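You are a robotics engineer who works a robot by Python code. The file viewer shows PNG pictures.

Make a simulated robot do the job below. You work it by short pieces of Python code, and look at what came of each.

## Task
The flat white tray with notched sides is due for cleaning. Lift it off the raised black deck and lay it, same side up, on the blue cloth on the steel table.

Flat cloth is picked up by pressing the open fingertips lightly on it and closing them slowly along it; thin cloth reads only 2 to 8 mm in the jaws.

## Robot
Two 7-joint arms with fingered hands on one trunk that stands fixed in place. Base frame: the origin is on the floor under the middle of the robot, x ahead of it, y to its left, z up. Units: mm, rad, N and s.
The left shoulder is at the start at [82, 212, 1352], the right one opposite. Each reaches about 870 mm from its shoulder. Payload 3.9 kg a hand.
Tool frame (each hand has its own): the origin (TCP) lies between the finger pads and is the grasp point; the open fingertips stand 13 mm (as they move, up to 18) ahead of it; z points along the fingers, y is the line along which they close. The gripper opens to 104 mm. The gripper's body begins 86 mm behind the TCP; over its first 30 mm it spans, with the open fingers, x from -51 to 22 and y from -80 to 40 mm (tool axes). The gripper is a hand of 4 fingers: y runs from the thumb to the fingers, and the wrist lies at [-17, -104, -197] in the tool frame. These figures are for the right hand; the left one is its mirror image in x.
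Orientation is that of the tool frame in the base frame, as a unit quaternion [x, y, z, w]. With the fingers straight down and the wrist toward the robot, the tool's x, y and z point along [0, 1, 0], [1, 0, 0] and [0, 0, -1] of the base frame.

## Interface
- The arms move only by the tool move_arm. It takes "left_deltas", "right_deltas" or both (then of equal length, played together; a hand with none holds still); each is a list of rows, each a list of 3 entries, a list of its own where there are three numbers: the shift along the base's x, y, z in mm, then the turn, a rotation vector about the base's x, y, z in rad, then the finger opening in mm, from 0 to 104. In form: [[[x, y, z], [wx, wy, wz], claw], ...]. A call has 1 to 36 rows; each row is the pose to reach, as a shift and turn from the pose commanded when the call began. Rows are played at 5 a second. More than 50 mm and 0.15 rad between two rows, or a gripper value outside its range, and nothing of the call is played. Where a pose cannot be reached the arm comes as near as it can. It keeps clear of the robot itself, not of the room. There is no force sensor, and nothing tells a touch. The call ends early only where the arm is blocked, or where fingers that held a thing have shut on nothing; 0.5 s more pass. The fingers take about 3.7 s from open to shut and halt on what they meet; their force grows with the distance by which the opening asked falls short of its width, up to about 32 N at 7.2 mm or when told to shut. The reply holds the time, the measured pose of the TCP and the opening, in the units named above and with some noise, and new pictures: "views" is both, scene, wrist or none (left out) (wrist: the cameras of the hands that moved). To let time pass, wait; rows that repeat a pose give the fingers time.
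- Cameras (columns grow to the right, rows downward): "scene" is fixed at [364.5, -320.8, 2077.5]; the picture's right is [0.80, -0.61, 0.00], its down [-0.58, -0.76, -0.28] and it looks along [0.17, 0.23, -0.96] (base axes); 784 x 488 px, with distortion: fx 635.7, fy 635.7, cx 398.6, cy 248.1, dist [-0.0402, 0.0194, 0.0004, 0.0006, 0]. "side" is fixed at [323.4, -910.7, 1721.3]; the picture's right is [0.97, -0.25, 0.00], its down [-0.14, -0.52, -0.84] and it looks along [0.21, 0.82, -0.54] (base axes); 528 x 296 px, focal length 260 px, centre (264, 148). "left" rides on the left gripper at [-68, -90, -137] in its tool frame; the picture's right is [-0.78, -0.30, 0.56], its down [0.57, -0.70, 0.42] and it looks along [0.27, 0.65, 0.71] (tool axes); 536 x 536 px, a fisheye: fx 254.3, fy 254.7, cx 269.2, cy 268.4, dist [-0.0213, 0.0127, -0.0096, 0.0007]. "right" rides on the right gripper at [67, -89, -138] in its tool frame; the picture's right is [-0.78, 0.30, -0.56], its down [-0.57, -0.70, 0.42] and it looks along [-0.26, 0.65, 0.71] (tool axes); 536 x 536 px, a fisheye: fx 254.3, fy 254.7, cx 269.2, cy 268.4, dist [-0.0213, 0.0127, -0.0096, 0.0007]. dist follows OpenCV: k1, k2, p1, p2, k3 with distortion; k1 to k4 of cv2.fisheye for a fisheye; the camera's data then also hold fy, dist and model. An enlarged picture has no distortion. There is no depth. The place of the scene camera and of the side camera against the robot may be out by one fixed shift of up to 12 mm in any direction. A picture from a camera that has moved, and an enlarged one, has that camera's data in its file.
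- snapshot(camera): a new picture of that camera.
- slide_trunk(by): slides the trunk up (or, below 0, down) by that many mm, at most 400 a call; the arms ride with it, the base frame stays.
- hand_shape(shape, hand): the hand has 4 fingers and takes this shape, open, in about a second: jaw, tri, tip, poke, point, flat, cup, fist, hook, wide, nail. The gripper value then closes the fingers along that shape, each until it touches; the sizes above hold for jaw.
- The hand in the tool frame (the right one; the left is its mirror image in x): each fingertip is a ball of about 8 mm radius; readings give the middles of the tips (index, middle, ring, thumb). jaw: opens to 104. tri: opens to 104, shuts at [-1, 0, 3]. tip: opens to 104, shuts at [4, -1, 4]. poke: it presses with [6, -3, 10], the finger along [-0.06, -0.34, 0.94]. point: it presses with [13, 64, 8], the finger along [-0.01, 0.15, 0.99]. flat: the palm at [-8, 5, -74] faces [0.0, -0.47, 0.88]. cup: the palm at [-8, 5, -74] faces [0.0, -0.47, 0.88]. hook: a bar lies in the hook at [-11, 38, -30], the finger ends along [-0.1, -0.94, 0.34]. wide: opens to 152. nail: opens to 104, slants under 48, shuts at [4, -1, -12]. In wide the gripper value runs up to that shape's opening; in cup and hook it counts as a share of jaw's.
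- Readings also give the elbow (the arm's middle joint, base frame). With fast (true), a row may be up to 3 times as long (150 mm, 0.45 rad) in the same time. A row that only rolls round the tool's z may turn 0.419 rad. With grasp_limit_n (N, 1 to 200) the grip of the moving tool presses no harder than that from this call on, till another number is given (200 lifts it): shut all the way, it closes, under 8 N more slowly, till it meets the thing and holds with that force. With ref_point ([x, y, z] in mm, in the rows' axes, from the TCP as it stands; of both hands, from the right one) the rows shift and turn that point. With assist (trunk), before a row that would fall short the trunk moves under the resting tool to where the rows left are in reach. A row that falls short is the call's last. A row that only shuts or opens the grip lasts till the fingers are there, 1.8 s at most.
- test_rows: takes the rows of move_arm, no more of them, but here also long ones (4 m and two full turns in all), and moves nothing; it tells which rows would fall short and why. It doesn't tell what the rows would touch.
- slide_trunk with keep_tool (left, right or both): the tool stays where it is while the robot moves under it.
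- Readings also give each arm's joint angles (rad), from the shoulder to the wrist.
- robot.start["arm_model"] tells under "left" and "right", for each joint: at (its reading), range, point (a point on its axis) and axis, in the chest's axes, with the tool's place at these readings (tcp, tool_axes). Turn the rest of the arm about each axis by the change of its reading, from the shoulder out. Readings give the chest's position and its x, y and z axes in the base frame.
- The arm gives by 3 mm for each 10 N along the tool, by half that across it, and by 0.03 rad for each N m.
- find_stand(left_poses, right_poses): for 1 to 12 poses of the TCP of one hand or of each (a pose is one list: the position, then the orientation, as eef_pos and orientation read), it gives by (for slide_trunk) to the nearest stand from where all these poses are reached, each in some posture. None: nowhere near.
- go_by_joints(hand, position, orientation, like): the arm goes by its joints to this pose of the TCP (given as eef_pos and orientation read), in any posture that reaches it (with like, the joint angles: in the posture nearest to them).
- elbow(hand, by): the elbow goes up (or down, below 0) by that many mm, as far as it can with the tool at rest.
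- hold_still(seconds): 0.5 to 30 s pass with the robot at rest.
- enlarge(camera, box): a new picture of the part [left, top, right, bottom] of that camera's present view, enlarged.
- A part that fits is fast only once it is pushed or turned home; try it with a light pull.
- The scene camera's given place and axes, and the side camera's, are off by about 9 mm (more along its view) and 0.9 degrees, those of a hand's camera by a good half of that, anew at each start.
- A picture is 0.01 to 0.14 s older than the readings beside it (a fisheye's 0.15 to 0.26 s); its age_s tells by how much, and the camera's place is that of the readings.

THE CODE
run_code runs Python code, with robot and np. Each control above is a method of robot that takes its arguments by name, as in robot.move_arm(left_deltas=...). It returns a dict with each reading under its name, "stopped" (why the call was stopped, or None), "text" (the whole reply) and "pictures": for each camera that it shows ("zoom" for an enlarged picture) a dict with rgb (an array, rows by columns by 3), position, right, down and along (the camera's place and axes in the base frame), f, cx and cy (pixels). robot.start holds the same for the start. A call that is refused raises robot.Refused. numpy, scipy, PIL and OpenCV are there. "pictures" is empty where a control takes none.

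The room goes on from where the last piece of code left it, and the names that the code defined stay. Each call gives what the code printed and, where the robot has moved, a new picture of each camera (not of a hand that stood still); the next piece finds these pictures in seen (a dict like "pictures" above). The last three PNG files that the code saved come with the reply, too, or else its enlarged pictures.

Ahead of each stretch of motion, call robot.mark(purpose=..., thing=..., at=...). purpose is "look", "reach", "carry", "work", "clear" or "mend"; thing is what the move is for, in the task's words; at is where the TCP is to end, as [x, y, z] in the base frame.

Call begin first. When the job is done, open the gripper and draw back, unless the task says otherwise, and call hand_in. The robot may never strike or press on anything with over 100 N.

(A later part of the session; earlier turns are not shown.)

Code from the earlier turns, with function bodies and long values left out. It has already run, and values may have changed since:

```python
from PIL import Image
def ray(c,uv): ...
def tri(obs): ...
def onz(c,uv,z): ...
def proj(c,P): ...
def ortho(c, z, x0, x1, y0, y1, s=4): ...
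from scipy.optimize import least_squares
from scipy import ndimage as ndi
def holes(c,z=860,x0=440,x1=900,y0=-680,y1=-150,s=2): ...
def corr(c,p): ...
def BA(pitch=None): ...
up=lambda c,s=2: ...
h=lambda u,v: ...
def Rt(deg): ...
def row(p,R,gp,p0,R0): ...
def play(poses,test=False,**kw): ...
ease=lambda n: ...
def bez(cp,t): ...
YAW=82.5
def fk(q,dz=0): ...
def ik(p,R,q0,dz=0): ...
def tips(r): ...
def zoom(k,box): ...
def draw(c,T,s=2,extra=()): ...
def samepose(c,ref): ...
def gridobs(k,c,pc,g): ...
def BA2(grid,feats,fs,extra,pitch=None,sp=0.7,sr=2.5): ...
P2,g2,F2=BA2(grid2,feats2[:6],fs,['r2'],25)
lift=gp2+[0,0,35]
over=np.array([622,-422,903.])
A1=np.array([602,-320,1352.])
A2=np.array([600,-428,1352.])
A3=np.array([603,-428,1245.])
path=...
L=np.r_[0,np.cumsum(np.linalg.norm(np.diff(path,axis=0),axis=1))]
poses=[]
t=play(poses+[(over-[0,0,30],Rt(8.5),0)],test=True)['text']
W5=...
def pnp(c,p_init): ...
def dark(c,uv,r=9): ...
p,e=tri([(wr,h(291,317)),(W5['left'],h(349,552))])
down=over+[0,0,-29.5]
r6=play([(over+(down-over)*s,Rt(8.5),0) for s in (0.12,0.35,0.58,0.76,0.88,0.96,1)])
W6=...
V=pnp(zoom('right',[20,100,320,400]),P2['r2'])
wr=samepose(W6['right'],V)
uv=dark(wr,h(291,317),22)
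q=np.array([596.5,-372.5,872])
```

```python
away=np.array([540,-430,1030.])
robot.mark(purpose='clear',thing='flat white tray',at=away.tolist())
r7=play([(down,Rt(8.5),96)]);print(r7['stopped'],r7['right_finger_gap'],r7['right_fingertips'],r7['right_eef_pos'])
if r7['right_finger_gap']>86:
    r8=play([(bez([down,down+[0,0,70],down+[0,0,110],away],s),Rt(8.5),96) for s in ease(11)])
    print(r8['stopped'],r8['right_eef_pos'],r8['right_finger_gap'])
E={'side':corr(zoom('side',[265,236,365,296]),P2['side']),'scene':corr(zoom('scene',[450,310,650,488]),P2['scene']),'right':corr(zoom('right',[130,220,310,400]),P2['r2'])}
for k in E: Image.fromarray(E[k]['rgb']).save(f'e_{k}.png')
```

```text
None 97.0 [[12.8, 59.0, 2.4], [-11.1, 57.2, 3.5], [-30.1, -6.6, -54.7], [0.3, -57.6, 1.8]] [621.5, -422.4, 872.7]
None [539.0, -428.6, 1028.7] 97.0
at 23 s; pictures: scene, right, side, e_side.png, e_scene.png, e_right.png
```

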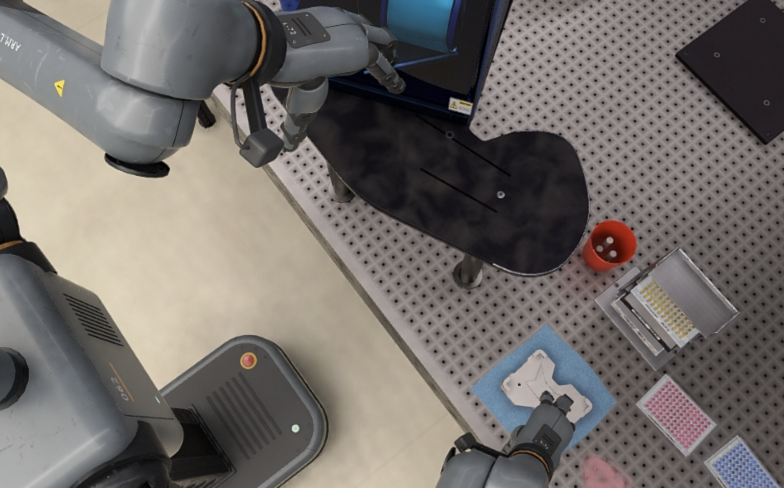

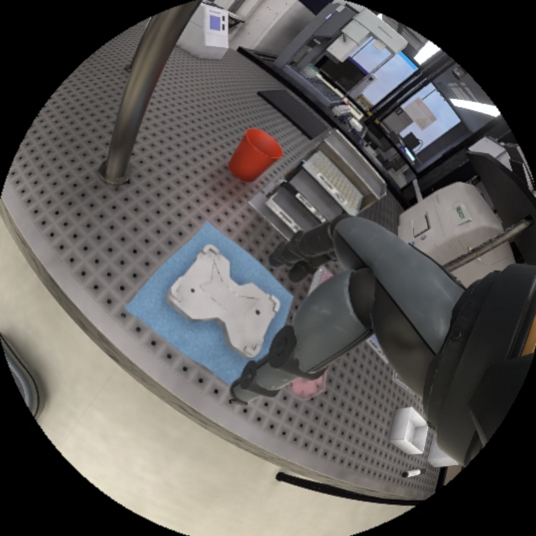

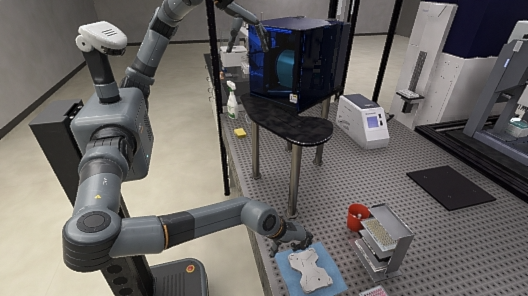

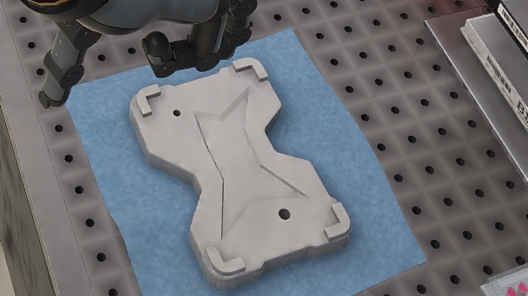

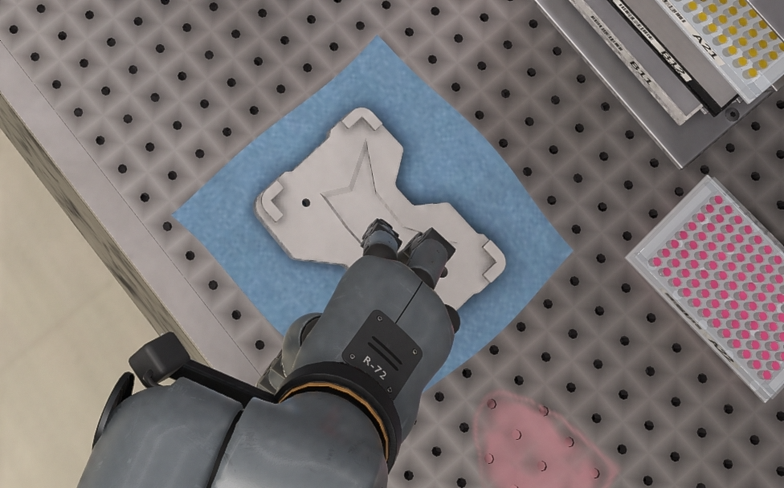

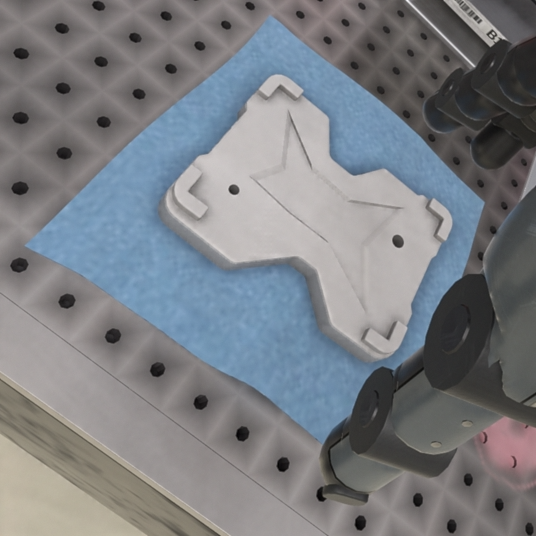

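Request:
hand_in()

```text
Handed in.
```

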